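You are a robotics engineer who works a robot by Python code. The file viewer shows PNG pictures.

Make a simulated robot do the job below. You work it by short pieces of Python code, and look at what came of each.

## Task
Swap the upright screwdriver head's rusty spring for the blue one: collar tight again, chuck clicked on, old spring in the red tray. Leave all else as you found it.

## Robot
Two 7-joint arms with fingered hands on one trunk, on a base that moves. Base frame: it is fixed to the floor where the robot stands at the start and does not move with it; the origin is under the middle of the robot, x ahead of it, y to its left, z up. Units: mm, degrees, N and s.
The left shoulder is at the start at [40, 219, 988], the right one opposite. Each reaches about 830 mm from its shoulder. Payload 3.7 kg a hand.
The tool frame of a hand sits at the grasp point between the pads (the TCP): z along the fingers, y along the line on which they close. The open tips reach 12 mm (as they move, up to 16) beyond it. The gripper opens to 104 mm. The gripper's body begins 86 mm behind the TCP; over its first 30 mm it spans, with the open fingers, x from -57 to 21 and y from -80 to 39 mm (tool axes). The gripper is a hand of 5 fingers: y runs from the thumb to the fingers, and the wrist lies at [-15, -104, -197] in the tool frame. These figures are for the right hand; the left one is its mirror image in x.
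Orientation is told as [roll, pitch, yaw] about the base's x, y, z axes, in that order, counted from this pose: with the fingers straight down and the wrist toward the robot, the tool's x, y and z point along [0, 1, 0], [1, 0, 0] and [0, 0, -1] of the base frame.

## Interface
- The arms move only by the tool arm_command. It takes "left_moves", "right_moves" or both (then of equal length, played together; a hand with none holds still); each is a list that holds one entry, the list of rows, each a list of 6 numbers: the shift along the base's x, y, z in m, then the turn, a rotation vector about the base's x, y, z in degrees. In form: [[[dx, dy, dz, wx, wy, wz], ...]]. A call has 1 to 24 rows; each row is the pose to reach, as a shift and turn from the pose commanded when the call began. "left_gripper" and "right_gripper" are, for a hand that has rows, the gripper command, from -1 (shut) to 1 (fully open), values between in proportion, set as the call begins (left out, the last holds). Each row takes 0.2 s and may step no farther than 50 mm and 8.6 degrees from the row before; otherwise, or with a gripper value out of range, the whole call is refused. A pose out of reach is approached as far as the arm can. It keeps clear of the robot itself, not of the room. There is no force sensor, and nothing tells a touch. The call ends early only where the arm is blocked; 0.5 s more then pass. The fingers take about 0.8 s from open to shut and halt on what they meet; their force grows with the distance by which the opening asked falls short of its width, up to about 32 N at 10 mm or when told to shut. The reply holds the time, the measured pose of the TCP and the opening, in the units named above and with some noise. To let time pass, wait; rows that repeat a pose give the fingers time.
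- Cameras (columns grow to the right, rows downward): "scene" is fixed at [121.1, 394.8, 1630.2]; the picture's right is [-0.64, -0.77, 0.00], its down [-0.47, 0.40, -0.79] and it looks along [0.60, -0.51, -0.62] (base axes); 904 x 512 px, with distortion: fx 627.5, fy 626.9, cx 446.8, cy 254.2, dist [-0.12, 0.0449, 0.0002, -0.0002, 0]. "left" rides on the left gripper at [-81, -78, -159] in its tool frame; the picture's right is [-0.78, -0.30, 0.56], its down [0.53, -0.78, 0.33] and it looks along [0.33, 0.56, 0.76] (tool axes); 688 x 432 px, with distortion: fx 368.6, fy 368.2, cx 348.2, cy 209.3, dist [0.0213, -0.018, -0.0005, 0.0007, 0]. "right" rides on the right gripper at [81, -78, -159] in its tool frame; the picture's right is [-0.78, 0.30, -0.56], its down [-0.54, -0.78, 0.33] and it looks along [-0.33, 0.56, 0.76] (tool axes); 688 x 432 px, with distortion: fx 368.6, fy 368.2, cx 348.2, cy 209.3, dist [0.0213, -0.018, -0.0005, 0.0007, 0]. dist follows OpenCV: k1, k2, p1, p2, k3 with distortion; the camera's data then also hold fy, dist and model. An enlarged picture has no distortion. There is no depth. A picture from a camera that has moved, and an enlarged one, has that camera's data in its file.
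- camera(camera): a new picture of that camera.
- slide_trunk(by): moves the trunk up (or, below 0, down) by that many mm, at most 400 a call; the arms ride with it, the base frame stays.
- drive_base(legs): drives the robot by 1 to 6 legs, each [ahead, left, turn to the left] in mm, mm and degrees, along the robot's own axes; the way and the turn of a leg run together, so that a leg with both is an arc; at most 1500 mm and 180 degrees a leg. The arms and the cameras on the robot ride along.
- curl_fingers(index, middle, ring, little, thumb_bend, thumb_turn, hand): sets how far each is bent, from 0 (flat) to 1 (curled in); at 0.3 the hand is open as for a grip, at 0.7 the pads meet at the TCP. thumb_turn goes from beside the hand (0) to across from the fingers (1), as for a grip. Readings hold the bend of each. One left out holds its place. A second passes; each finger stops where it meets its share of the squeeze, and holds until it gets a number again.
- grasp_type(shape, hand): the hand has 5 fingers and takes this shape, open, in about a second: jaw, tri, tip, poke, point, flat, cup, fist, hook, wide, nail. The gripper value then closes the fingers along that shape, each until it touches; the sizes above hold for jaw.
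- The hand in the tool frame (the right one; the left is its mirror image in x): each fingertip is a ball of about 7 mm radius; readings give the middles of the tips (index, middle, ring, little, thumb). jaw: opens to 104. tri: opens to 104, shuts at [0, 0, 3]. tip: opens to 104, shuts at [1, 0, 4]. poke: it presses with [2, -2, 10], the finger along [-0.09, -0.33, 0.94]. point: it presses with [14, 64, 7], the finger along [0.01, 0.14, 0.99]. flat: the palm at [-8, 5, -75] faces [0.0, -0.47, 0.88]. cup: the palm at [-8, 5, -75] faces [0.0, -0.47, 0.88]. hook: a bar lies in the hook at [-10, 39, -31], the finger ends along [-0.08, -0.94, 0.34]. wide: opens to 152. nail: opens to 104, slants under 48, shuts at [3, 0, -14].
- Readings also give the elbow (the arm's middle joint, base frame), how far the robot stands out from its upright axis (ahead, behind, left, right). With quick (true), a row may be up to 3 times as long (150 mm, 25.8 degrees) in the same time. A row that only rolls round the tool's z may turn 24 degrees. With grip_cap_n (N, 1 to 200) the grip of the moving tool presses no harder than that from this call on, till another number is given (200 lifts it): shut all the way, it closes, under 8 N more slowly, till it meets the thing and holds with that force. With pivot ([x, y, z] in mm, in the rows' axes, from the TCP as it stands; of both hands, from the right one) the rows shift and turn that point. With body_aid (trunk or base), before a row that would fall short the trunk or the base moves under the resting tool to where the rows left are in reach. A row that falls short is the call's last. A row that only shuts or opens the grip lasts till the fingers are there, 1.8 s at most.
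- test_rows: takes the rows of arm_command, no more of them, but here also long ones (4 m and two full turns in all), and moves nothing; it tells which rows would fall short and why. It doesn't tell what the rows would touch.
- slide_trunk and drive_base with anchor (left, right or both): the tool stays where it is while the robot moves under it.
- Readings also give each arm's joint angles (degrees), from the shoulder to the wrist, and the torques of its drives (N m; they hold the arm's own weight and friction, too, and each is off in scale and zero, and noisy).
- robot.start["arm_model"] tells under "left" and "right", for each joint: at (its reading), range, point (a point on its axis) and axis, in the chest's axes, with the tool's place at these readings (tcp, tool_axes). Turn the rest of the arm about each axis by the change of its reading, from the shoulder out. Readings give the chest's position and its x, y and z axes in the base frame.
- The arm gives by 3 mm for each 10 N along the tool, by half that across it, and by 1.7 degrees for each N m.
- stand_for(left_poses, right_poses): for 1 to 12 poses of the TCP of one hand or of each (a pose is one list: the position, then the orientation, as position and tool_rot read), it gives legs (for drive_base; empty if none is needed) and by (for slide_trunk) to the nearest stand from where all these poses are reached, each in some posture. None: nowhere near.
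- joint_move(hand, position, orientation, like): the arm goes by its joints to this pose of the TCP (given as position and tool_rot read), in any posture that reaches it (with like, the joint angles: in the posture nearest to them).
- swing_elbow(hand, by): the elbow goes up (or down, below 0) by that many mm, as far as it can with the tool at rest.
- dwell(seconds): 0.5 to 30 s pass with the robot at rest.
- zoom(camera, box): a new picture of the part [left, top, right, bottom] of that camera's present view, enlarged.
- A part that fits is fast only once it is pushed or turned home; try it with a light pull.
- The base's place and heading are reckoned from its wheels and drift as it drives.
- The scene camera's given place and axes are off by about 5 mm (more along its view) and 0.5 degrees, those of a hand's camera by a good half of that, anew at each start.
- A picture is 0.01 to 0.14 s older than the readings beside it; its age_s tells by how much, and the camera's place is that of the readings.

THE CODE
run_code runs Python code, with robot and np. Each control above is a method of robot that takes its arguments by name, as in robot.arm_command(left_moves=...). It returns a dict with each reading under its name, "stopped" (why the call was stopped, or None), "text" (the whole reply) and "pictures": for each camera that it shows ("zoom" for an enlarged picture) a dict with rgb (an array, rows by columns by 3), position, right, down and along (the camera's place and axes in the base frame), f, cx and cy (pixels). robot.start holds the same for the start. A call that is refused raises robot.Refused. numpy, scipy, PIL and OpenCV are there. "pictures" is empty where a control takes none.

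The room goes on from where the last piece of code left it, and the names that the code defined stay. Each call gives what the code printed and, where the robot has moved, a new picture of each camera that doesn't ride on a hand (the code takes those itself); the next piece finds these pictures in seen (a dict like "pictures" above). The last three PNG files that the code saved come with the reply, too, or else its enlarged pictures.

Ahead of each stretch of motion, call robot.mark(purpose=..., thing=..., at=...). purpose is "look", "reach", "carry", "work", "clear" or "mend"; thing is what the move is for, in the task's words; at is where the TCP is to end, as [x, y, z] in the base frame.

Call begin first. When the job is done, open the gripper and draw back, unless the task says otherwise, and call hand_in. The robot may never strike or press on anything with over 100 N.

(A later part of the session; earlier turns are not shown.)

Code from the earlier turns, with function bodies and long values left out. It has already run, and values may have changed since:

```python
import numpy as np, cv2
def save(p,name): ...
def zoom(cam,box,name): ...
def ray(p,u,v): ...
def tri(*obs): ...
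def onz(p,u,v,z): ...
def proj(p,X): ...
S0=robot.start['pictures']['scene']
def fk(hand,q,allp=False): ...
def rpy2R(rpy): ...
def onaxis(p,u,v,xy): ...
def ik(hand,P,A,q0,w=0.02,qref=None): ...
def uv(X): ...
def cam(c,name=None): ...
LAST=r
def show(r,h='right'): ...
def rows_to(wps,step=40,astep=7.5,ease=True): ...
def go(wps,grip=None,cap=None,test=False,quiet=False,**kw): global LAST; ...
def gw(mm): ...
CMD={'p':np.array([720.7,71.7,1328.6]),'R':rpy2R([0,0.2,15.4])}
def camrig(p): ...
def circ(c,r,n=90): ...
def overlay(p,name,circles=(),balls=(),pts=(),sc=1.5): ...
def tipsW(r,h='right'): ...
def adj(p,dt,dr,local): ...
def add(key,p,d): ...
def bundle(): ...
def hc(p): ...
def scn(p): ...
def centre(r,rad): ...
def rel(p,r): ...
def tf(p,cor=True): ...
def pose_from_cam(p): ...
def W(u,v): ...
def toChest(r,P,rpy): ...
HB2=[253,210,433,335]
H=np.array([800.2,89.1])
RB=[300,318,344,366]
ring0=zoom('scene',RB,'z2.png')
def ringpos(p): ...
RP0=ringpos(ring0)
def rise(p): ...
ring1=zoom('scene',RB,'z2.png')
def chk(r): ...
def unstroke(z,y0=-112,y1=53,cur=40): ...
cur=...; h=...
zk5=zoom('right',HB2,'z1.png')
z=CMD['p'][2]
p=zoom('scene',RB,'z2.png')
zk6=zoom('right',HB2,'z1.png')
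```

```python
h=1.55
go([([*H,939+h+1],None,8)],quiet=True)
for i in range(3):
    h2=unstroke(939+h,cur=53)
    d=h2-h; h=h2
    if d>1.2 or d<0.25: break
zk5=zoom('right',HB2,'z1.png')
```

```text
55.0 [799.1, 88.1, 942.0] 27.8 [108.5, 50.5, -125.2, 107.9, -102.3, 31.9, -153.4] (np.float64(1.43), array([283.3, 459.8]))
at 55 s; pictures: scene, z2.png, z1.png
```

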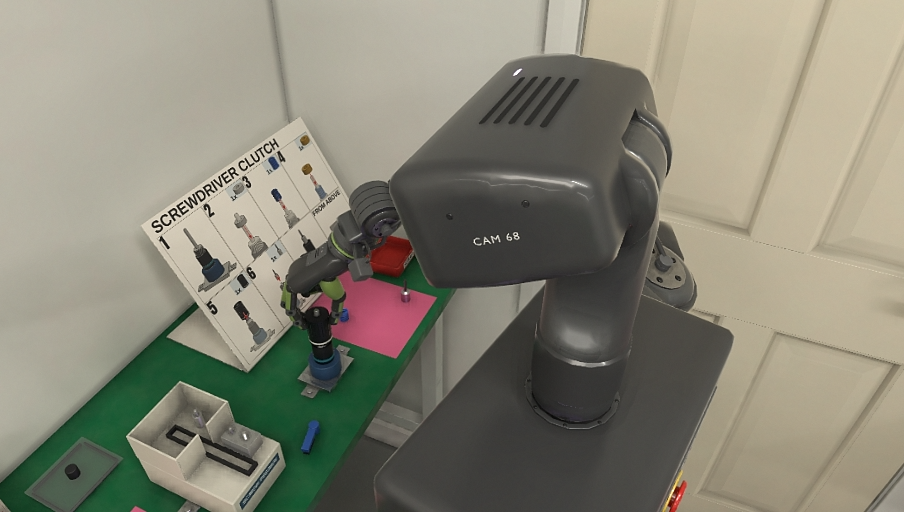

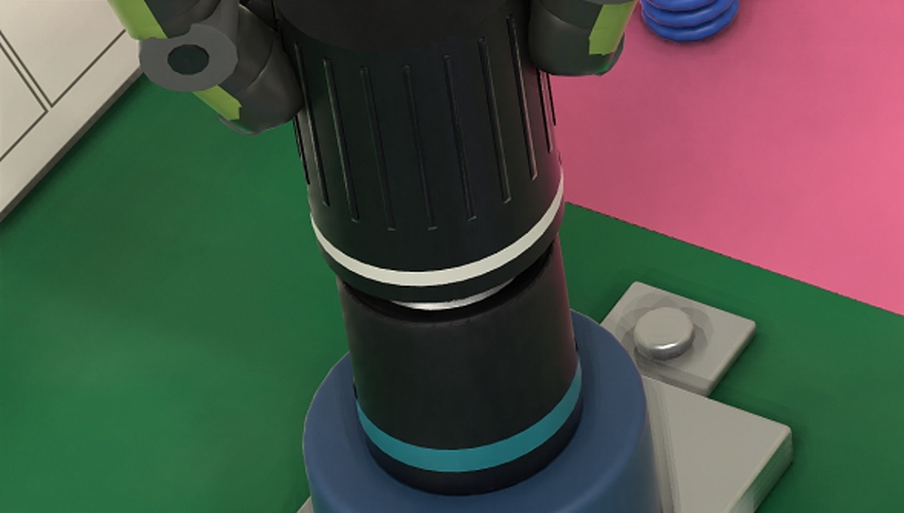

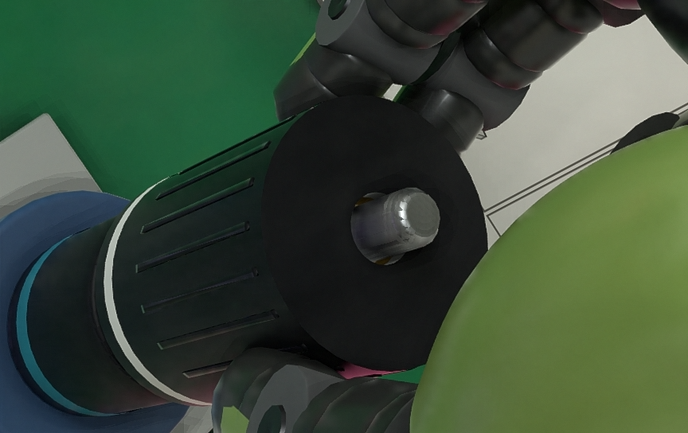

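```python
def ringpos(p):
    im=p['rgb'].astype(float); w=im.min(2)
    a=w[130:335,400:440].mean(1); s=np.convolve(a,np.ones(13)/13,'same'); k=s.argmax()
    b=np.clip(a-0.5*(a[k-3:k+4].max()+np.median(a)),0,None); b[:k-12]=0; b[k+13:]=0
    return np.array([130+(b*np.arange(len(b))).sum()/b.sum(),0])
RP0=ringpos(ring0)
print(rise(ring1),rise(p)); p=zoom('scene',RB,'z2.png'); h=rise(p)[0]; print(h)
for i in range(3):
    h2=unstroke(939+h,cur=53)
    d=h2-h; h=h2
    if d>1.1 or d<0.3: break
zk5=zoom('right',HB2,'z1.png')
```

```text
(np.float64(0.6), array([287.3,   0. ])) (np.float64(1.85), array([281.3,   0. ]))
2.52
61.8 [800.2, 87.9, 944.3] 28.7 [111.0, 49.7, -128.0, 108.0, -101.5, 30.5, -152.9] (np.float64(3.16), array([275.,   0.]))
68.5 [800.4, 88.1, 944.1] 28.5 [108.5, 50.8, -125.0, 108.0, -102.3, 31.9, -153.6] (np.float64(3.84), array([271.7,   0. ]))
75.5 [800.8, 86.5, 943.7] 30.2 [110.8, 49.9, -127.9, 108.0, -101.4, 30.3, -152.8] (np.float64(4.49), array([268.6,   0. ]))
at 76 s; pictures: scene, z2.png, z1.png
```

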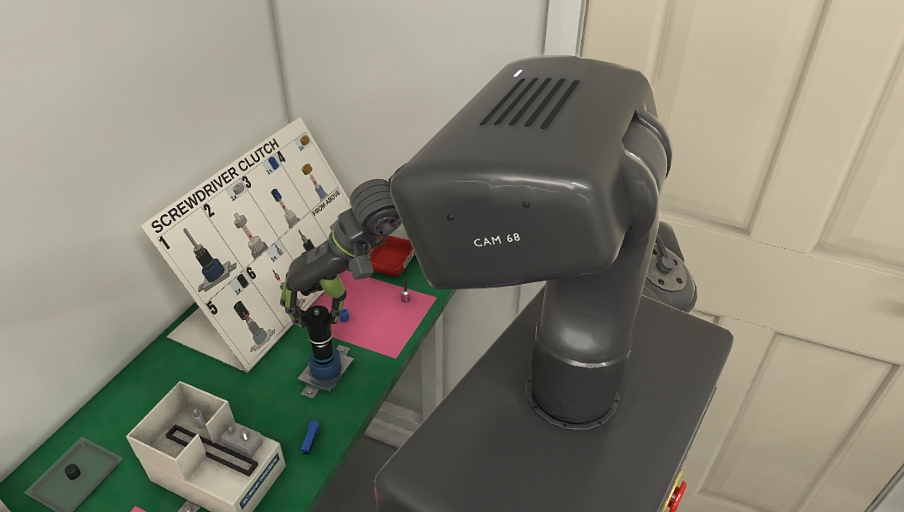

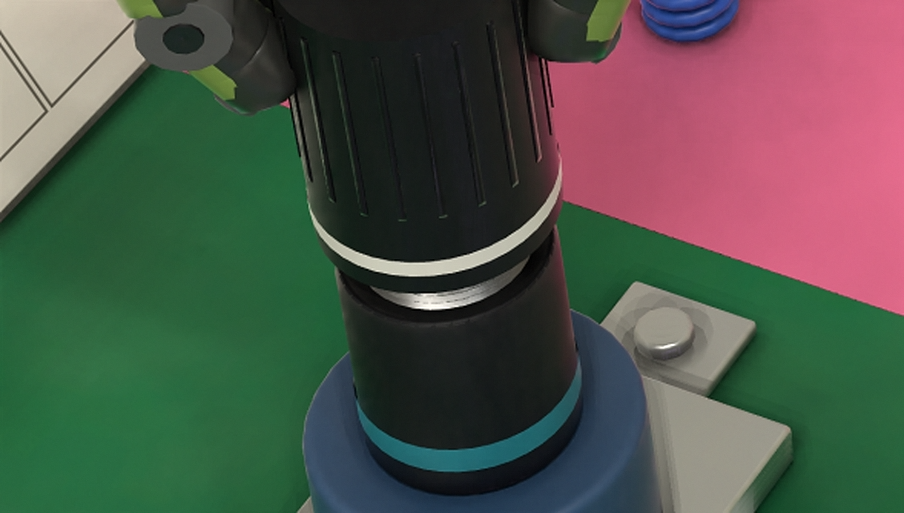

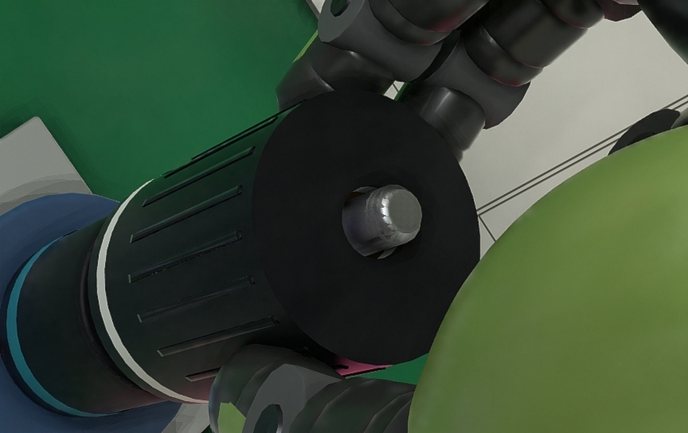

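```python
for i in range(4):
    h2=unstroke(939+h,cur=53)
    d=h2-h; h=h2
    if d>0.95 or d<0.4: break
zk5=zoom('right',HB2,'z1.png')
```

```text
82.4 [800.3, 86.7, 945.1] 28.2 [111.2, 49.4, -128.8, 107.8, -101.1, 29.8, -152.6] (np.float64(5.14), array([265.5,   0. ]))
88.8 [799.9, 87.2, 948.1] 27.6 [109.9, 50.7, -125.6, 107.9, -100.5, 31.8, -154.4] (np.float64(-0.93), array([294.6,   0. ]))
at 89 s; pictures: scene, z2.png, z1.png
```

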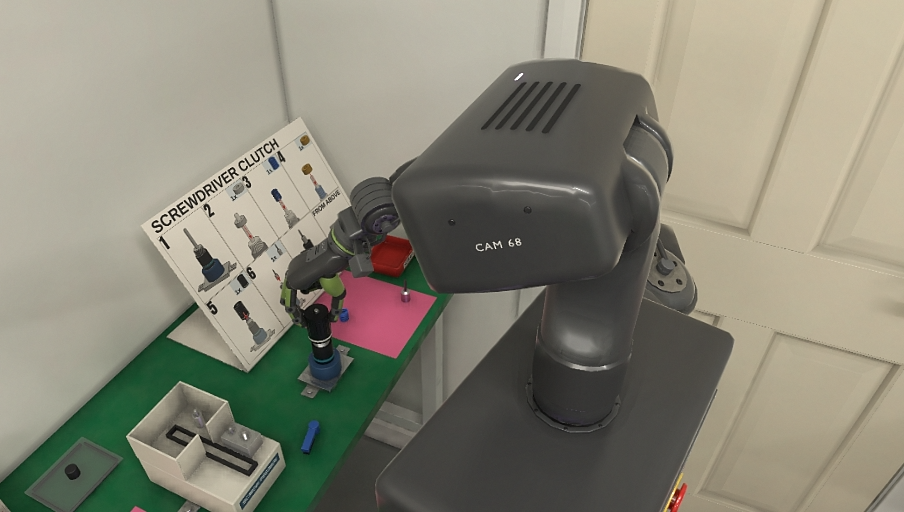

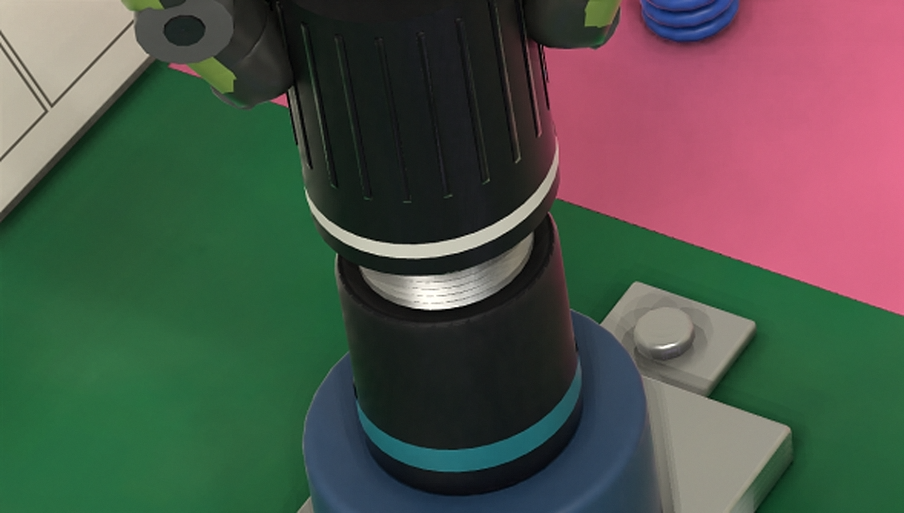

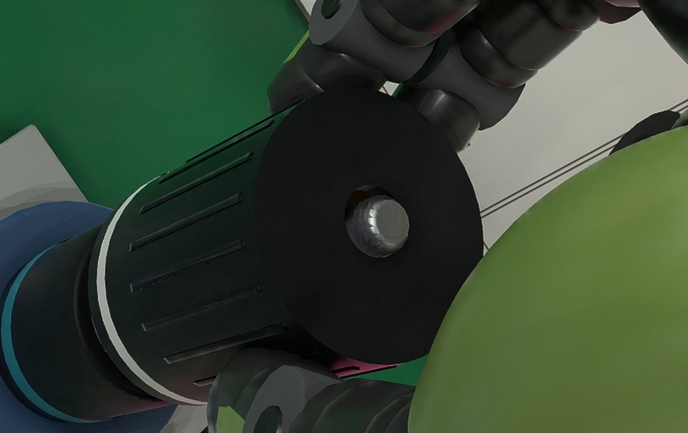

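```python
print(pose_from_cam(zk5),CMD['p']); zkfree=zk5; rkfree=LAST
print('collar bottom',onaxis(scn(ring0),420,313,H+19.5*np.array([-0.914,0.405])), 'ring',onaxis(scn(ring0),420,290,H+19.5*np.array([-0.914,0.405])))
robot.mark(purpose='carry',thing='collar',at=[*W(785,-483),863])
r=go([([*H,966],None,10),([*H,1018],None,18)])
zk7=zoom('right',[200,210,433,370],'z1.png'); print(pose_from_cam(zk7))
zs9=zoom('scene',[290,275,350,355],'z2.png')
```

```text
(array([800.9,  88. , 948.5]), array([-0.18, -0.52, 53.1 ])) [800.2   89.1  946.64]
collar bottom (array([784.7, 102.2, 900.5]), np.float64(1034.6123027132405)) ring (array([784.4, 101.7, 905.4]), np.float64(1031.191923243633))
t 90.7 stop None pos [799.8, 87.2, 1018.1] rot [0.1, -0.3, 52.9] w 28.2
  tips [[9.2, 21.7, 3.9], [-7.7, 20.4, 3.7], [-24.9, -4.4, -65.9], [-37.2, -5.3, -70.0], [0.3, -23.9, 3.3]] bend [0.59, 0.6, 1.0, 1.0, 0.58, 1.0]
  q [117.6, 51.9, -122.2, 108.6, -89.0, 39.7, -160.7] elb [608.6, -258.1, 1284.6] v -506 chest [269.4, 126.3, 1195.4]
  tau [12.56, -1.67, 5.03, -1.18, -0.2, -0.64, 0.16]
(array([ 799. ,   88.5, 1017.6]), array([ 2.000e-02, -1.900e-01,  5.297e+01]))
at 91 s; pictures: scene, z1.png, z2.png
```

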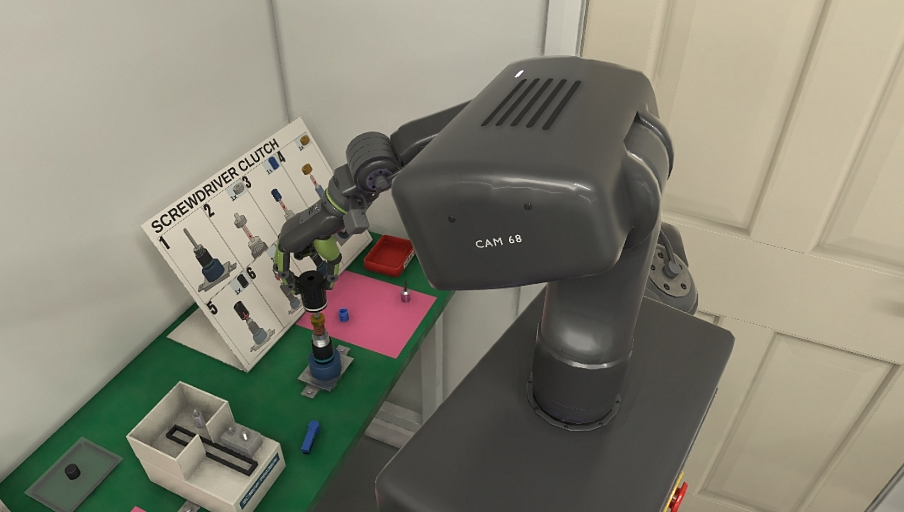

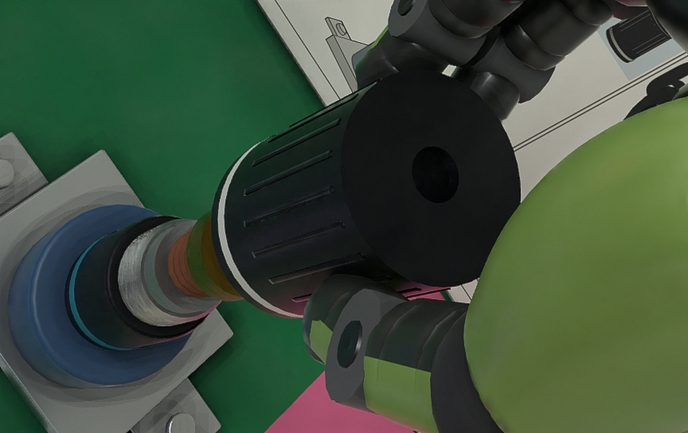

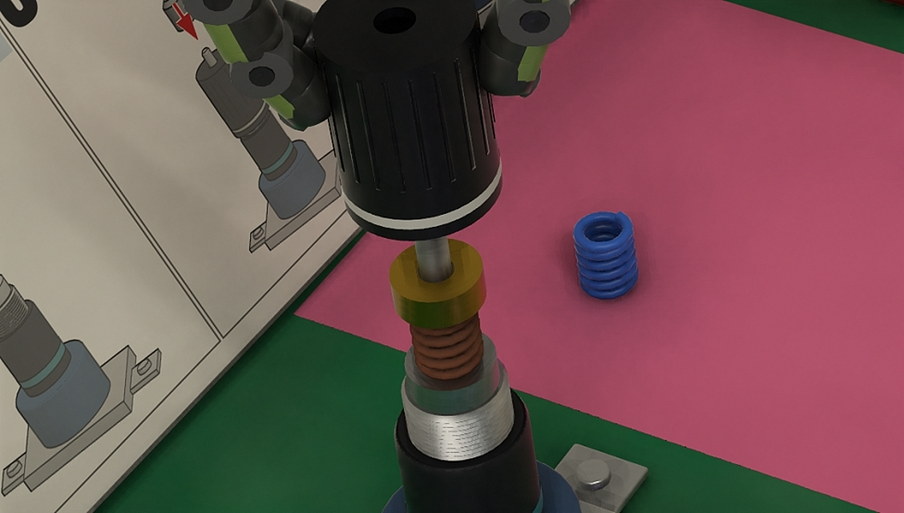

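```python
CO=W(783,-481); print(CO)
r=chk(go([([822,55,1018],[0,0,45],40),([870,-15,975],[0,0,28],40),([908,-62,915],[0,0,17],40),([*CO,880],[0,0,15],25),([*CO,865],None,8),([*CO,859.5],None,3)]))
zk8=zoom('right',[200,210,433,370],'z1.png'); print(pose_from_cam(zk8))
zs10=zoom('scene',[330,245,420,330],'z2.png')
```

```text
[915.5 -73.9]
t 93.8 stop None pos [914.0, -74.5, 860.1] rot [0.1, 0.2, 14.9] w 27.8
  tips [[9.2, 21.7, 3.9], [-7.7, 20.4, 3.7], [-24.9, -4.4, -65.9], [-37.2, -5.3, -70.0], [0.3, -23.9, 3.3]] bend [0.59, 0.6, 1.0, 1.0, 0.58, 1.0]
  q [92.9, 57.2, -121.4, 85.8, -117.9, 31.5, -129.4] elb [608.0, -274.6, 1198.9] v -520 chest [269.0, 125.4, 1199.2]
  tau [12.23, 0.78, 4.34, 0.36, -0.42, -0.35, 0.13]
(array([914.5, -73.6, 860.8]), array([-1.000e-02,  2.000e-02,  1.499e+01]))
at 94 s; pictures: scene, z1.png, z2.png
```

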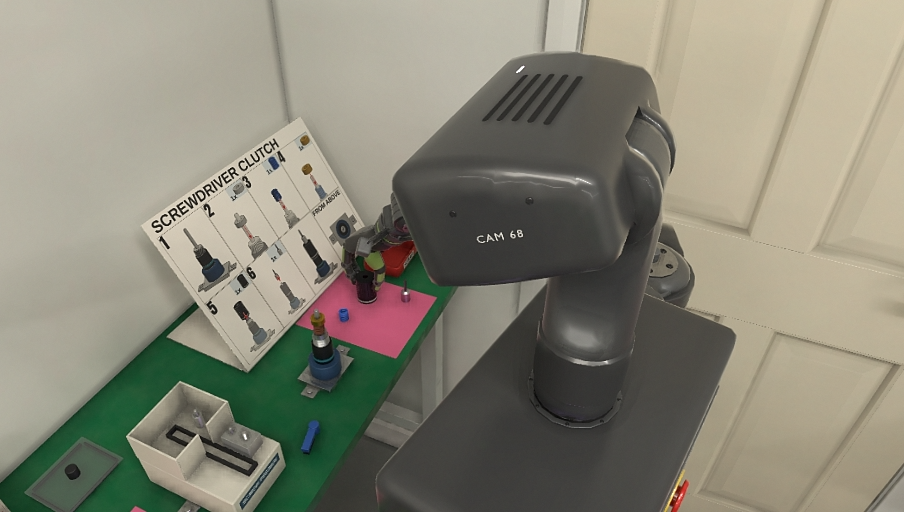

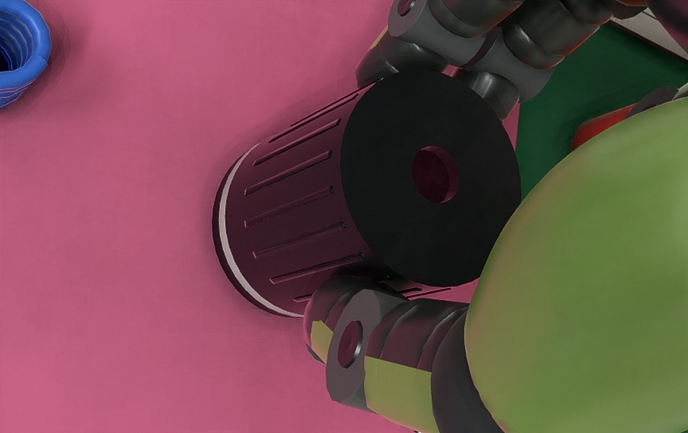

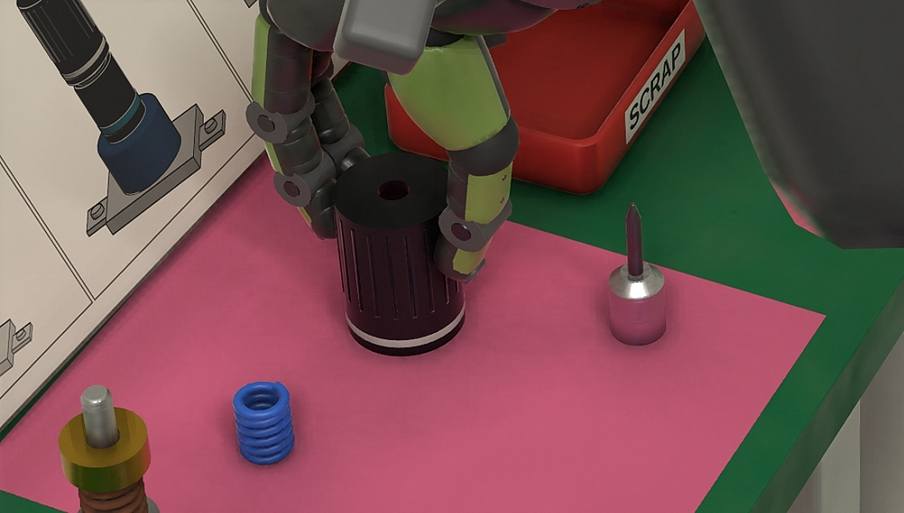

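```python
robot.mark(purpose='clear',thing='collar',at=[*CO,900])
r=go([([*CO,859.5],None)],grip=gw(50),quiet=True)
zk9=zoom('right',[200,210,433,370],'z1.png'); print(pose_from_cam(zk9)); 
print('collar tool',onz(tf(zk9),431,176,860.5-871.8),'world',onz(hc(zk9),431,176,871.8))
STB=[300,305,340,352]
st0=zoom('scene',STB,'z2.png')
```

```text
(array([913.5, -73.7, 859.1]), array([ 0.07,  0.06, 14.97]))
collar tool [  1.7   0.3 -11.3] world [912.5 -71.6 871.8]
at 95 s; pictures: scene, z1.png, z2.png
```

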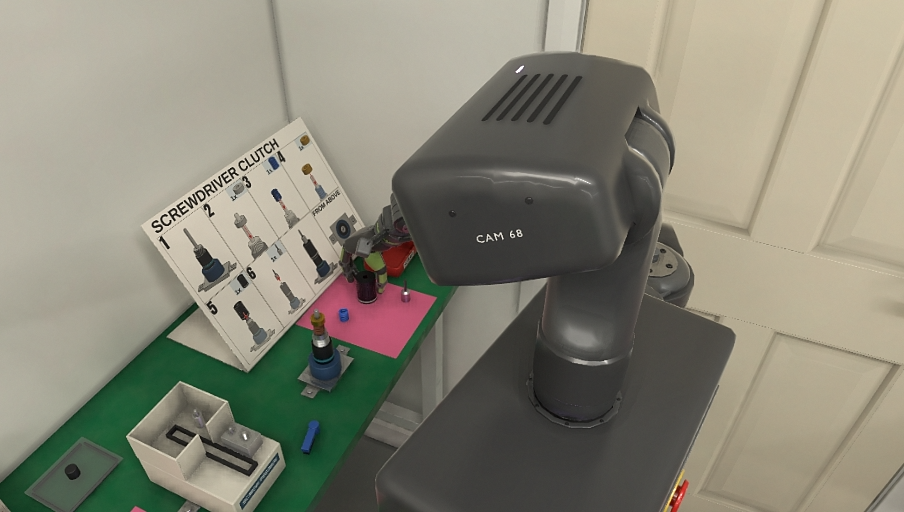

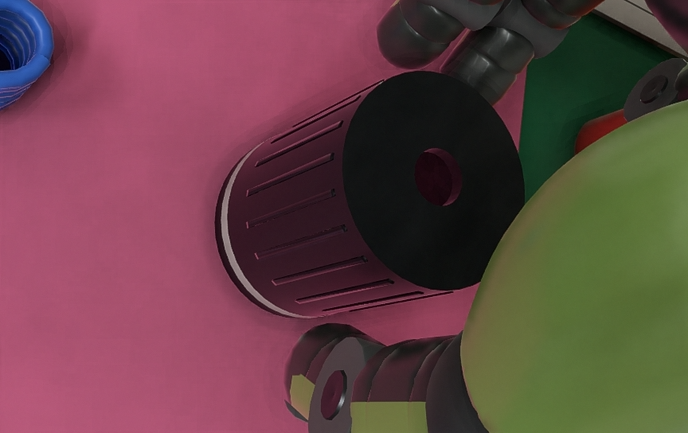

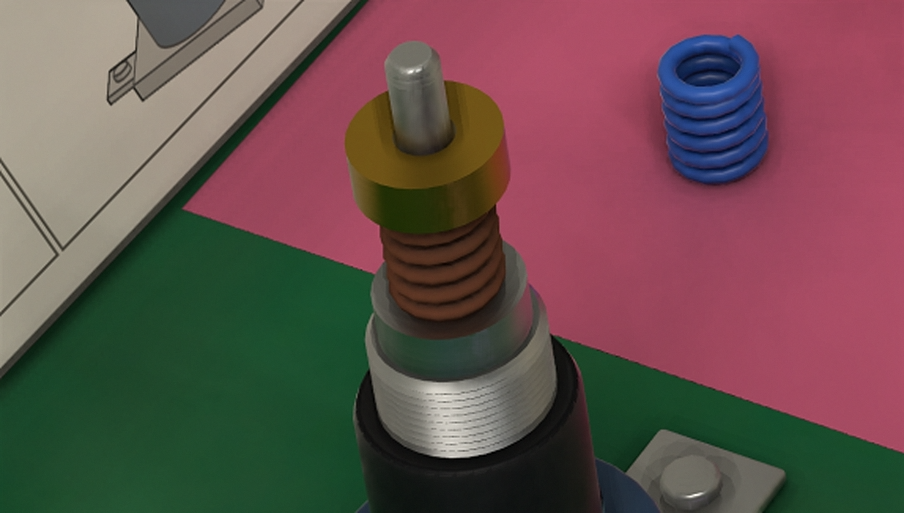

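```python
S=scn(st0); fr=np.array([-0.914,0.405])
k=(np.array([*H,945])-S['position'])@S['along']/S['f']; print('mm/px',k)
print('spindle top',onaxis(S,412,58,H)[0],'dia',55*k)
print('washer top',onaxis(S,425,134,H)[0],'dia',160*k,'front top',onaxis(S,420,189,H+12*fr)[0],'front bot',onaxis(S,425,232,H+12*fr)[0], 'hole',62*k)
print('spring dia',120*k,'bottom',onaxis(S,440,321,H+9*fr)[0])
print('grey top',onaxis(S,442,339,H+12*fr)[0],'bot',onaxis(S,446,380,H+12*fr)[0],'dia',157*k)
print('thread dia',186*k,'bot',onaxis(S,452,458,H+14*fr)[0])
C=[((*H,963.7),3.2),((*H,947.5),11.8),((*H,938.5),11.8),((*H,917),8.9),((*H,917),11.8)]
overlay(S,'z1.png',C)
```

```text
mm/px 0.1468605111591092
spindle top [800.2  89.1 963.2] dia 8.077328113751006
washer top [800.2  89.1 948. ] dia 23.497681785457473 front top [790.1  95.8 948.6] front bot [790.2  96.1 940. ] hole 9.10535169186477
spring dia 17.623261339093105 bottom [792.9  94.9 918.8]
grey top [790.2  96.2 918. ] bot [790.4  96.6 909.6] dia 23.057100251980145
thread dia 27.31605507559431 bot [789.   98.4 895.3]
at 95 s; pictures: z1.png
```

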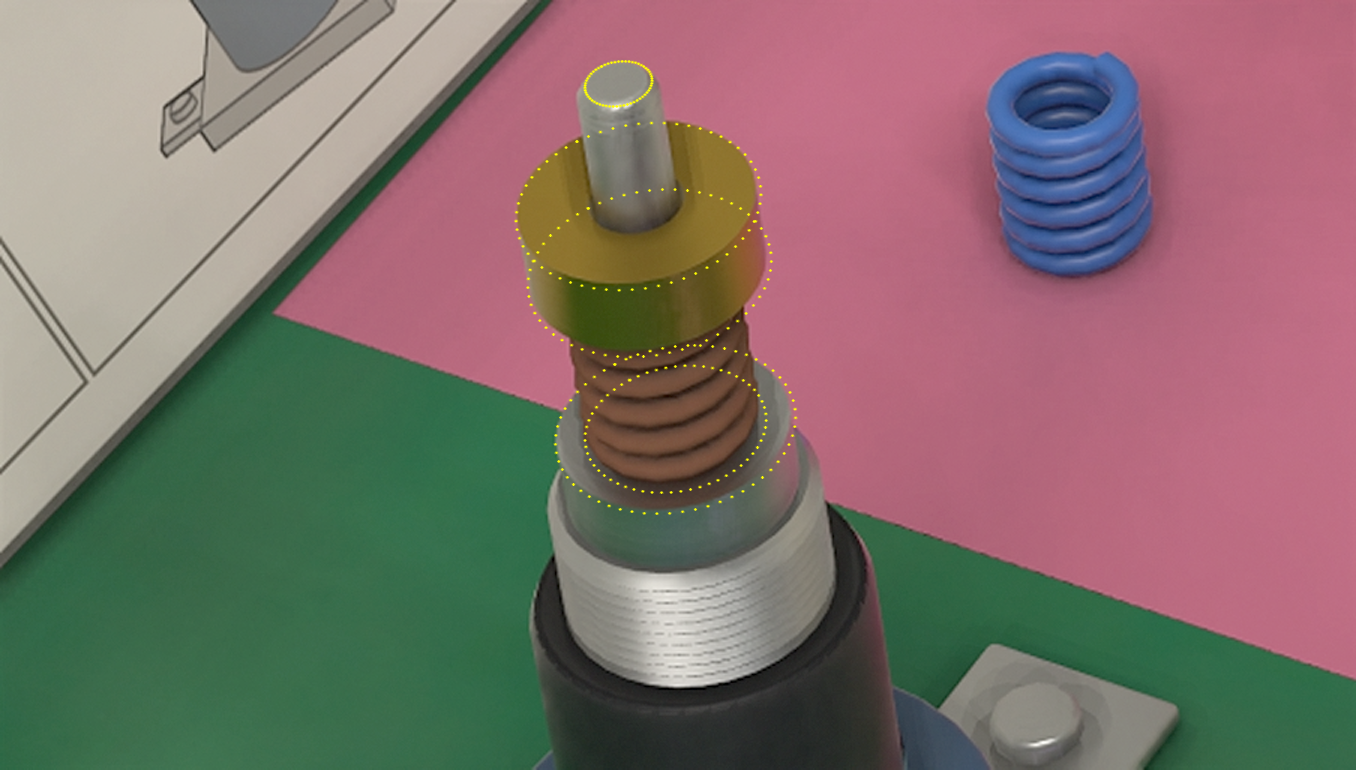

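```python
robot.mark(purpose='reach',thing='brass ring',at=[*H,949])
r=chk(go([([*CO,892],None,20)],quiet=True))
r=chk(go([([880,-20,950],[0,0,25],42),([825,60,990],[0,0,38],42),([*H,982],[0,0,40],25),([*H,949],None,12)],grip=gw(35)))
HB3=[293,232,403,312]
zw0=zoom('right',HB3,'z1.png'); print(pose_from_cam(zw0)); rw0=r
t=np.array(r['right_fingertips'])
C=[((*H,963.5),3.2),((*H,948.3),11.65),((*H,939.7),11.65)]
overlay(hc(zw0),'z1.png',C,[(x,7) for x in tipsW(r)[[0,1,4]]])
st1=zoom('scene',[290,290,345,345],'z2.png')
```

```text
t 98.8 stop None pos [798.8, 90.0, 949.0] rot [0.2, 0.1, 39.7] w 33.6
  tips [[7.8, 23.6, 4.1], [-8.4, 23.6, 3.6], [-25.6, -7.6, -56.3], [-36.0, -7.7, -61.8], [0.5, -26.1, 3.2]] bend [0.57, 0.57, 0.95, 0.96, 0.57, 1.0]
  q [103.6, 51.6, -117.3, 111.7, -116.9, 43.0, -130.4] elb [626.4, -253.1, 1241.2] v -509 chest [269.7, 125.4, 1197.3]
  tau [12.63, -1.0, 4.76, 0.38, -0.53, -0.44, 0.12]
(array([799.1,  90.2, 948.5]), array([ 0.17,  0.1 , 39.82]))
at 99 s; pictures: scene, z1.png, z2.png
```

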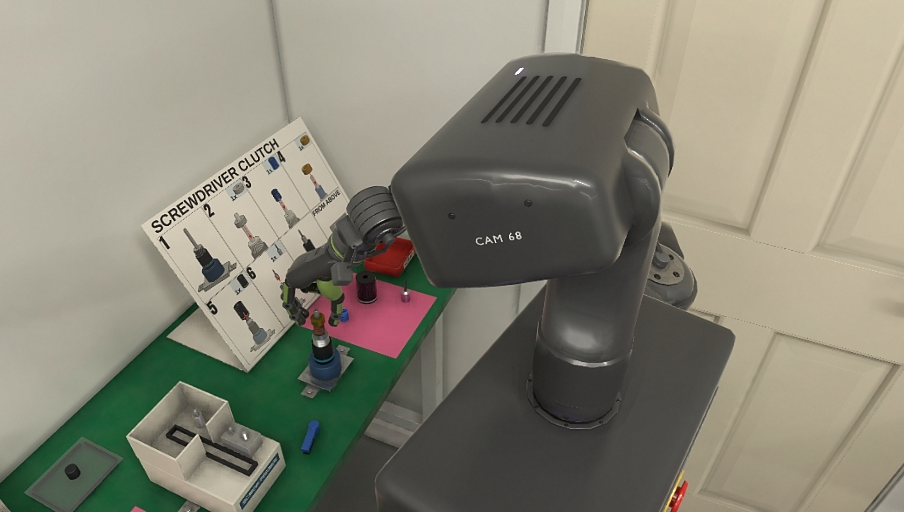

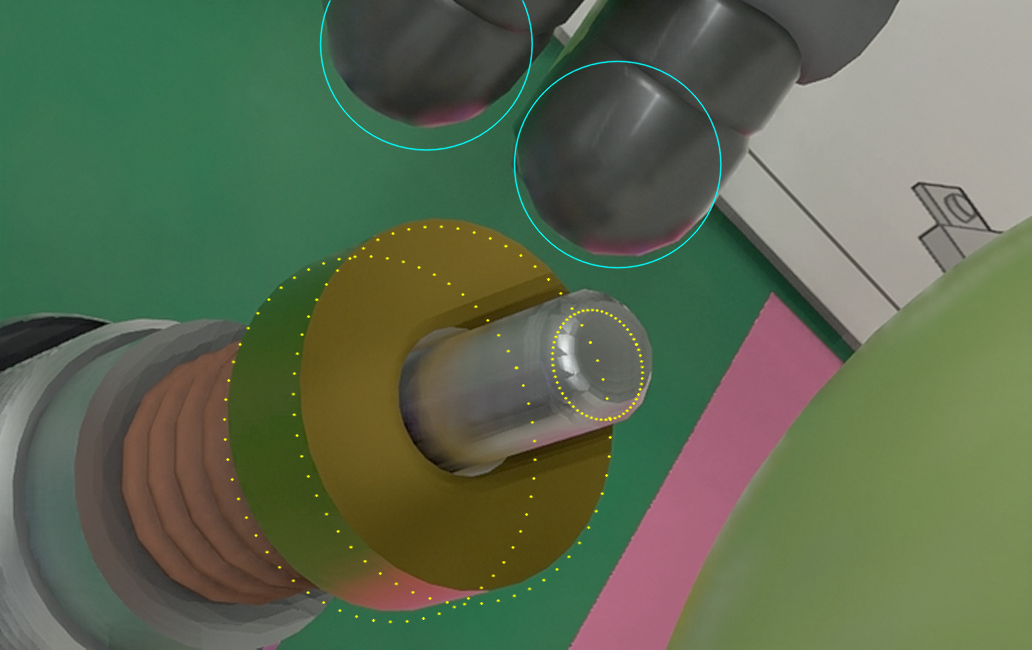

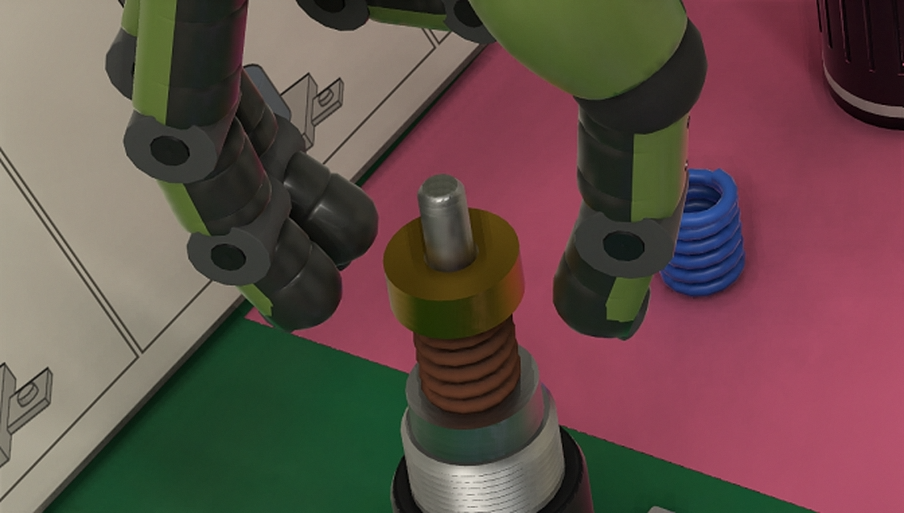

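```python
print('tool',onz(tf(zw0),456/1.5,404/1.5,948.7-948.3),onz(tf(zw0),603/1.5,358/1.5,948.7-963.5))
P0=H+[1.0,-0.9]
r=go([([*P0,949],None)],grip=gw(26),cap=6,quiet=True)
r=go([([*P0,949],None)],grip=gw(13),cap=6)
print(centre(r,11.6))
zw1=zoom('right',HB3,'z1.png'); print(pose_from_cam(zw1)); rw1=r
st1=zoom('scene',[290,290,345,345],'z2.png')
```

```text
tool [-1.4  0.6  0.4] [ -1.8   0.7 -14.8]
t 100.5 stop None pos [799.9, 87.4, 948.6] rot [0.2, 0.0, 39.7] w 17.8
  tips [[9.1, 13.8, 4.2], [-9.3, 16.0, 4.3], [-24.8, -6.9, -59.9], [-36.2, -7.3, -65.0], [0.0, -16.0, 2.8]] bend [0.64, 0.64, 0.98, 0.99, 0.63, 1.0]
  q [103.6, 51.7, -117.3, 111.5, -116.7, 42.9, -130.7] elb [626.4, -253.1, 1241.2] v -509 chest [269.6, 125.4, 1197.3]
  tau [12.16, -0.04, 4.73, 0.51, -0.44, -0.43, 0.13]
(array([-1.78,  0.83,  3.77]), np.float64(16.93), array([801.7,  86.6, 944.8]))
(array([799.7,  89.1, 948.8]), array([ 0.34, -0.05, 39.74]))
at 100 s; pictures: scene, z1.png, z2.png
```

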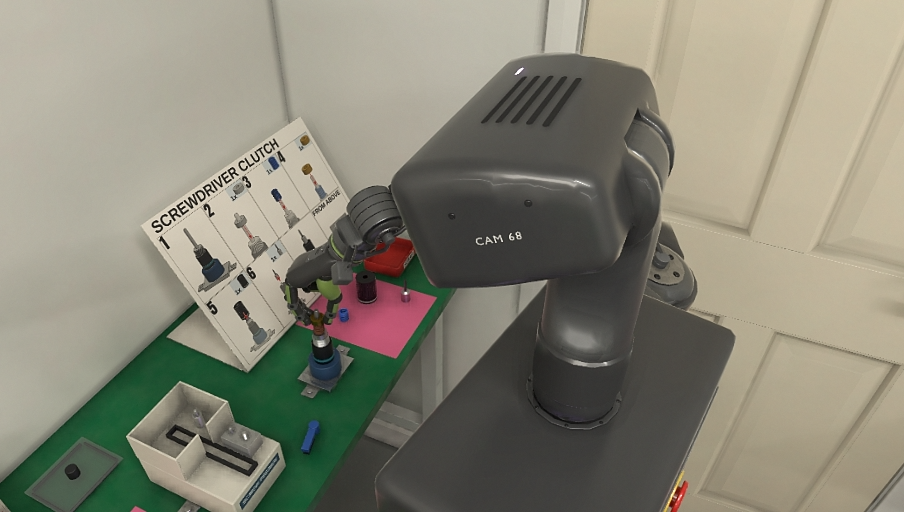

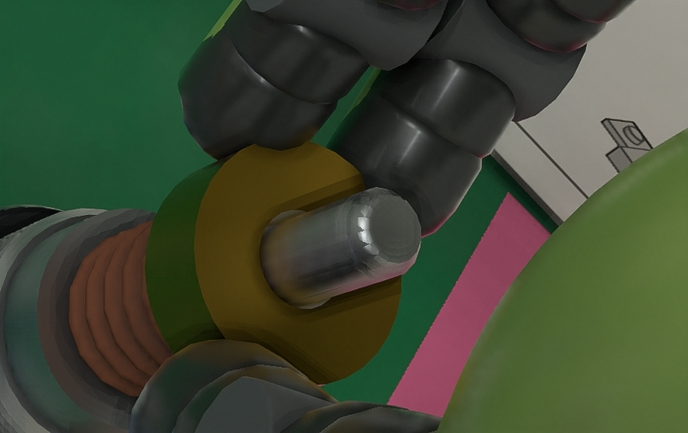

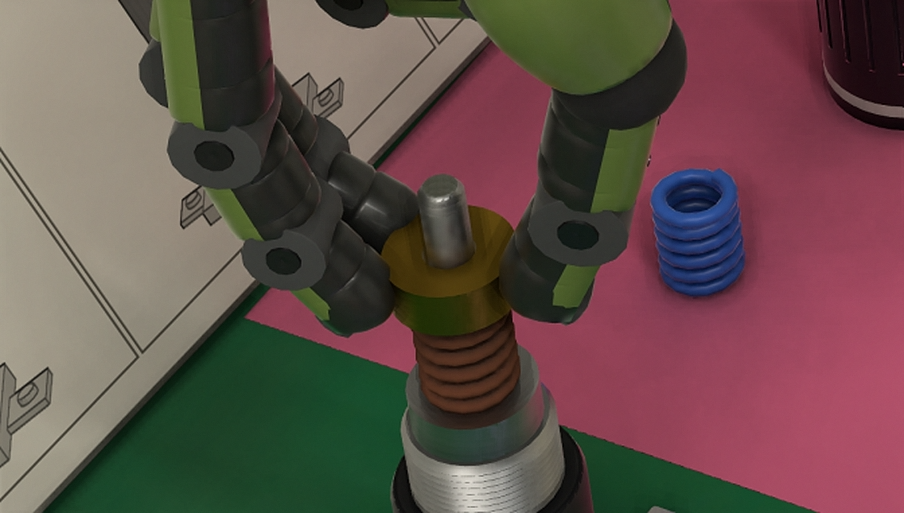

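```python
WA=W(716,-412); print(WA)
robot.mark(purpose='carry',thing='brass ring',at=[*WA,832])
r=chk(go([([*P0,961],None,6),([*P0,985],None,12)]))
zw2=zoom('right',[253,222,403,332],'z1.png'); print(pose_from_cam(zw2)); rw2=r
st2=zoom('scene',[290,280,345,345],'z2.png')
```

```text
[824.6 -42.7]
t 101.8 stop None pos [799.4, 87.5, 984.9] rot [0.2, 0.1, 39.7] w 17.0
  tips [[8.5, 14.3, 4.0], [-7.9, 14.8, 3.9], [-25.7, -3.8, -66.3], [-37.7, -6.3, -71.4], [0.0, -16.0, 2.8]] bend [0.64, 0.64, 1.0, 1.0, 0.63, 1.0]
  q [108.8, 52.3, -116.9, 112.3, -110.2, 45.4, -134.1] elb [620.5, -252.5, 1259.9] v -506 chest [269.1, 126.4, 1198.4]
  tau [12.48, -1.03, 5.17, -0.53, -0.36, -0.5, 0.11]
(array([799.9,  88.5, 984.7]), array([ 0.2 ,  0.07, 39.78]))
at 102 s; pictures: scene, z1.png, z2.png
```

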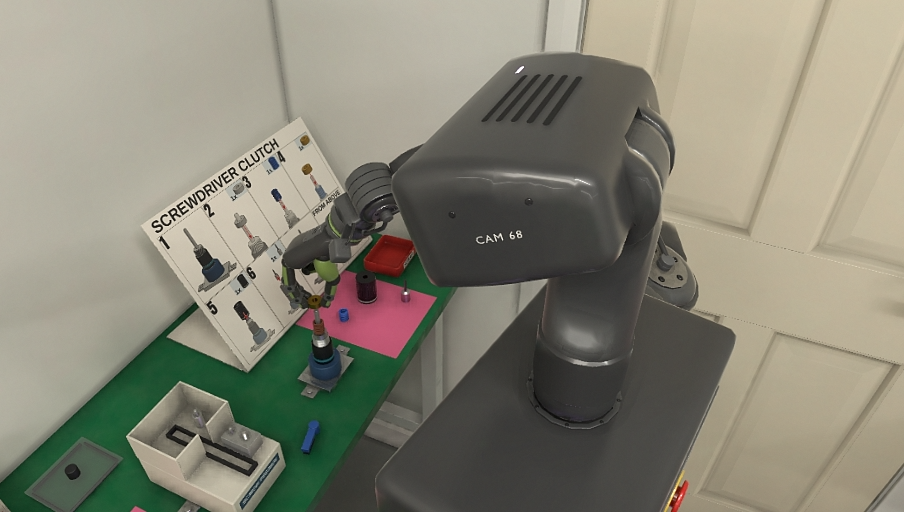

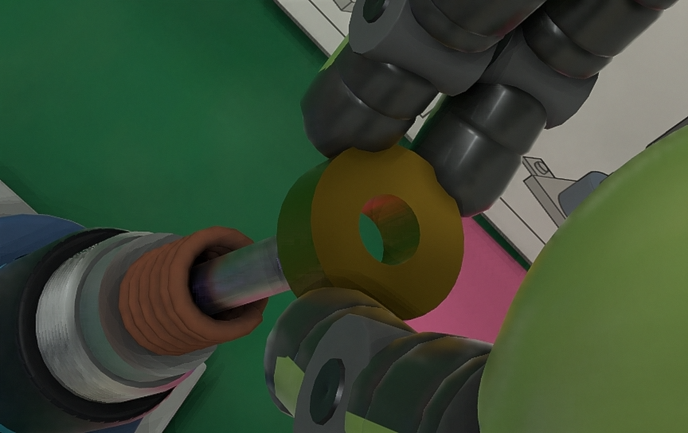

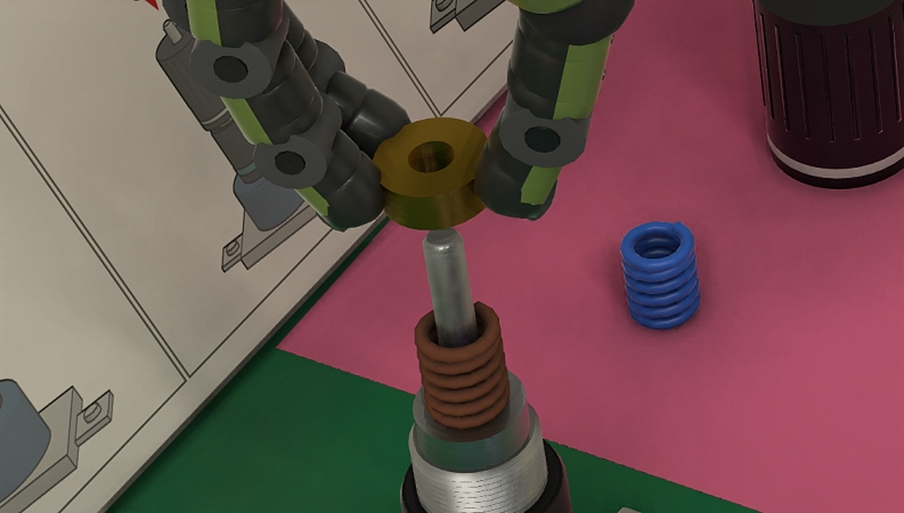

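```python
r=chk(go([([806,50,986],[0,0,36],40),([816,0,935],[0,0,28],40),([823,-36,872],[0,0,22],38),([*WA,845],None,15),([*WA,836],None,5),([*WA,832.3],None,2)]))
zw3=zoom('right',[253,222,403,332],'z1.png'); print(pose_from_cam(zw3)); rw3=r
q=proj(scn(S0),[*WA,832])[0]; WB=[int(q[0])-28,int(q[1])-32,int(q[0])+28,int(q[1])+20]
st3=zoom('scene',WB,'z2.png')
```

```text
t 104.4 stop None pos [822.8, -43.4, 832.3] rot [0.0, 0.2, 22.0] w 17.0
  tips [[8.5, 14.3, 4.0], [-7.9, 14.8, 3.9], [-25.7, -3.8, -66.3], [-37.7, -6.3, -71.4], [0.0, -16.0, 2.8]] bend [0.64, 0.64, 1.0, 1.0, 0.63, 1.0]
  q [90.8, 63.5, -122.9, 105.5, -139.0, 35.0, -114.0] elb [587.3, -299.7, 1185.9] v -533 chest [269.1, 126.0, 1193.1]
  tau [11.01, 0.45, 4.43, 1.18, -0.49, -0.19, 0.19]
(array([823.2, -42.9, 832.9]), array([-2.000e-02,  1.100e-01,  2.204e+01]))
at 104 s; pictures: scene, z1.png, z2.png
```

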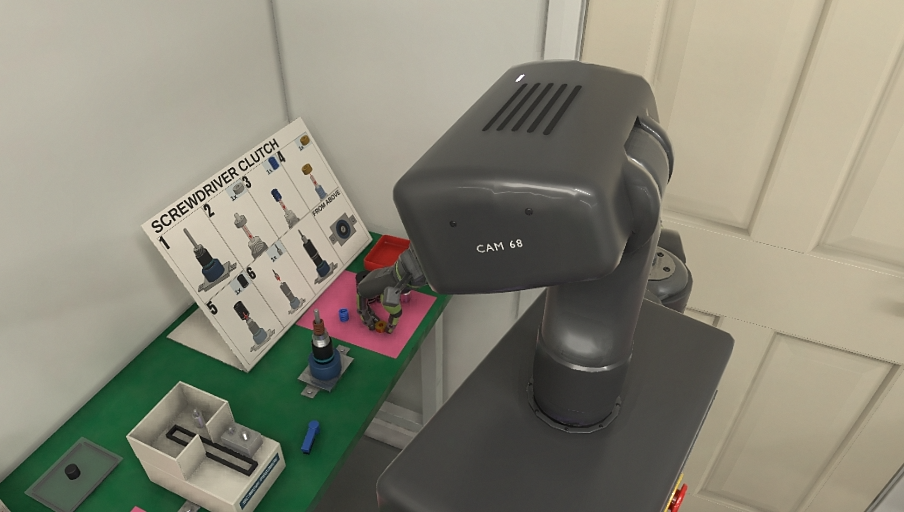

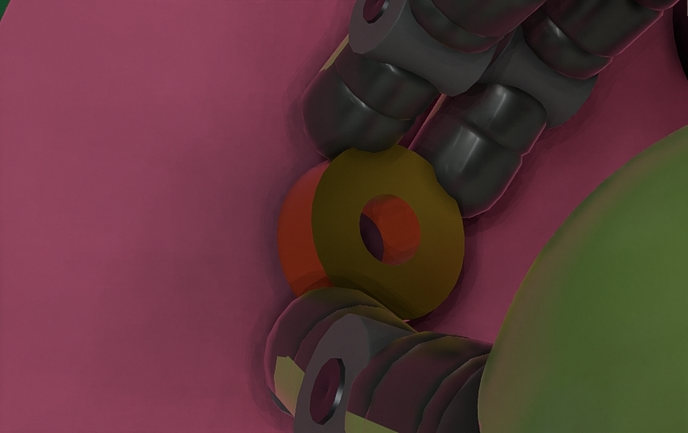

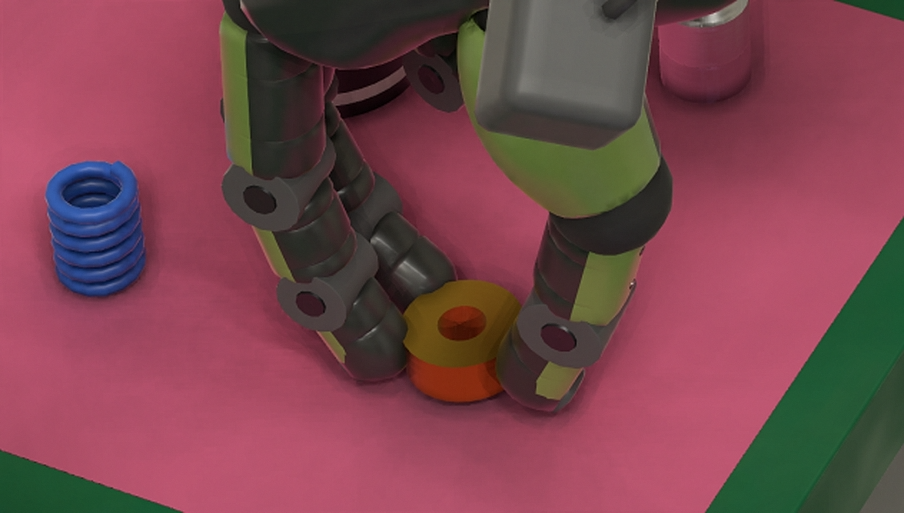

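```python
r=go([([*WA,831],None)],quiet=True); print(r['right_position'],r['right_fingertips'])
robot.mark(purpose='clear',thing='brass ring',at=[*WA,870])
r=go([([*WA,831],None)],grip=gw(31))
zw4=zoom('right',[253,222,403,332],'z1.png'); print(pose_from_cam(zw4)); rw4=r
st3=zoom('scene',WB,'z2.png')
```

```text
[823.0, -43.3, 832.1] [[8.5, 14.3, 4.0], [-7.9, 14.8, 3.9], [-25.7, -3.8, -66.3], [-37.7, -6.3, -71.4], [0.0, -16.0, 2.8]]
t 106.2 stop None pos [822.4, -44.1, 832.0] rot [0.0, 0.3, 22.1] w 35.8
  tips [[7.9, 26.2, 3.3], [-8.7, 21.7, 3.9], [-25.0, -6.9, -55.3], [-36.5, -8.5, -63.3], [0.0, -26.5, 2.8]] bend [0.55, 0.59, 0.96, 0.97, 0.56, 1.0]
  q [90.6, 63.5, -122.9, 105.3, -139.1, 34.8, -114.0] elb [587.7, -300.3, 1185.7] v -534 chest [268.7, 126.1, 1193.1]
  tau [10.6, 0.15, 3.45, 1.12, -0.39, -0.06, 0.05]
(array([822.8, -43.4, 831.5]), array([1.000e-02, 1.700e-01, 2.205e+01]))
at 106 s; pictures: scene, z1.png, z2.png
```

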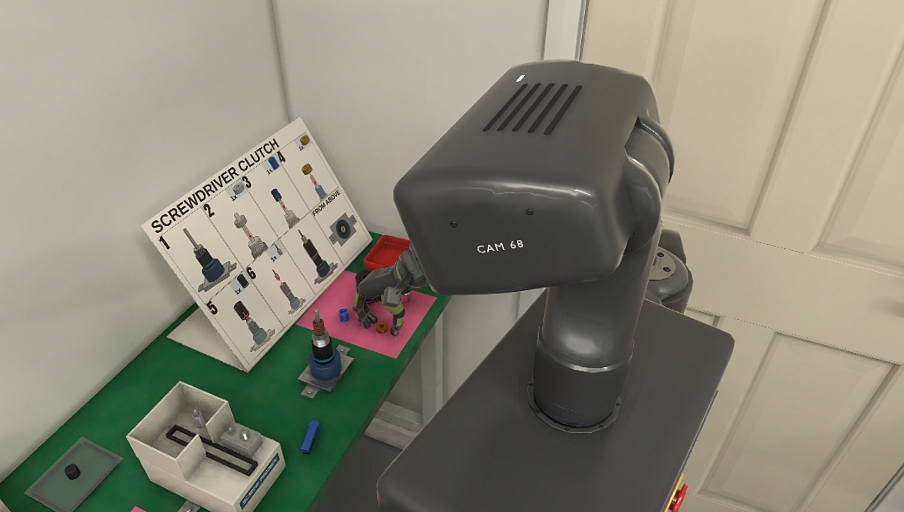

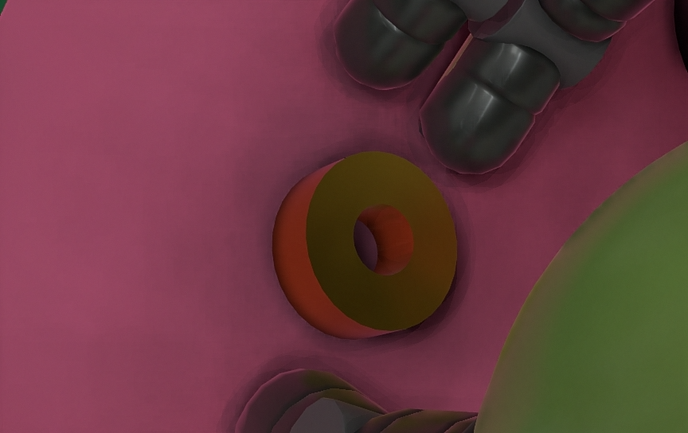

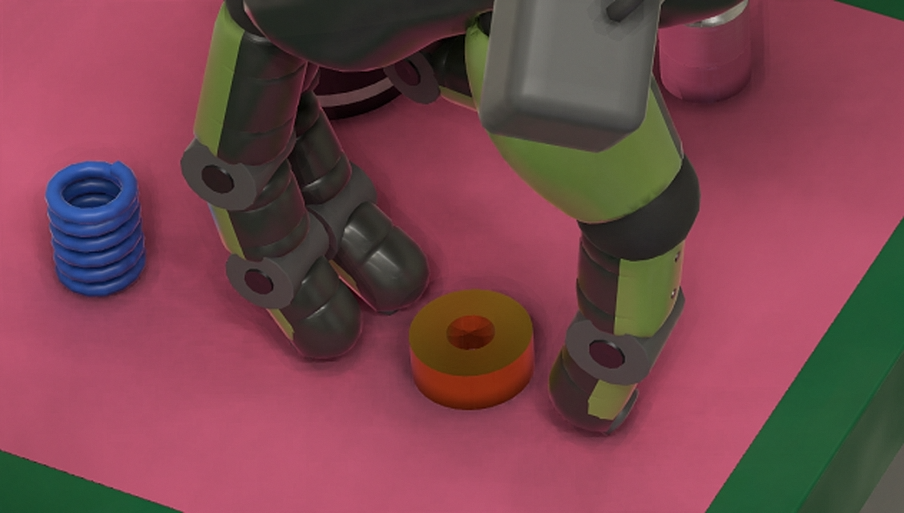

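```python
print('washer tool',onz(tf(zw4),382,241,831.8-829.3),'world',onz(hc(zw4),382,241,829.3),onz(scn(st3),471,332,829.3))
WASH=onz(hc(zw4),382,241,829.3)[:2]
robot.mark(purpose='reach',thing='rusty spring',at=[*H,935])
P0=H+[0.9,-0.6]
r=chk(go([([*WA,862],None,30),([816,-5,935],[0,0,30],42),([806,52,984],[0,0,38],40),([*P0,982],[0,0,40],38),([*P0,935],None,16)]))
zp0=zoom('right',HB3,'z1.png'); print(pose_from_cam(zp0))
C=[((*H,963.5),3.2),((*H,938.3),8.8),((*H,938.3),5.5)]
overlay(hc(zp0),'z1.png',C,[(x,7) for x in tipsW(r)[[0,1,4]]])
st1=zoom('scene',[290,290,345,345],'z2.png')
```

```text
washer tool [-1.2  0.1  2.5] world [823.1 -44.3 829.3] [823.8 -44.5 829.3]
t 108.8 stop None pos [798.3, 87.9, 936.0] rot [-0.2, 0.2, 39.8] w 30.6
  tips [[9.4, 21.9, 3.8], [-9.2, 22.4, 3.2], [-25.0, -6.9, -55.3], [-35.7, -8.0, -61.6], [0.1, -23.8, 2.9]] bend [0.58, 0.58, 0.95, 0.96, 0.58, 1.0]
  q [103.5, 51.0, -119.4, 111.5, -119.3, 41.5, -128.3] elb [625.3, -248.3, 1236.5] v -504 chest [269.6, 126.3, 1196.8]
  tau [13.21, -0.88, 5.05, 0.96, -0.45, -0.33, 0.2]
(array([799.6,  88.5, 934.4]), array([-0.12,  0.08, 39.83]))
at 109 s; pictures: scene, z1.png, z2.png
```

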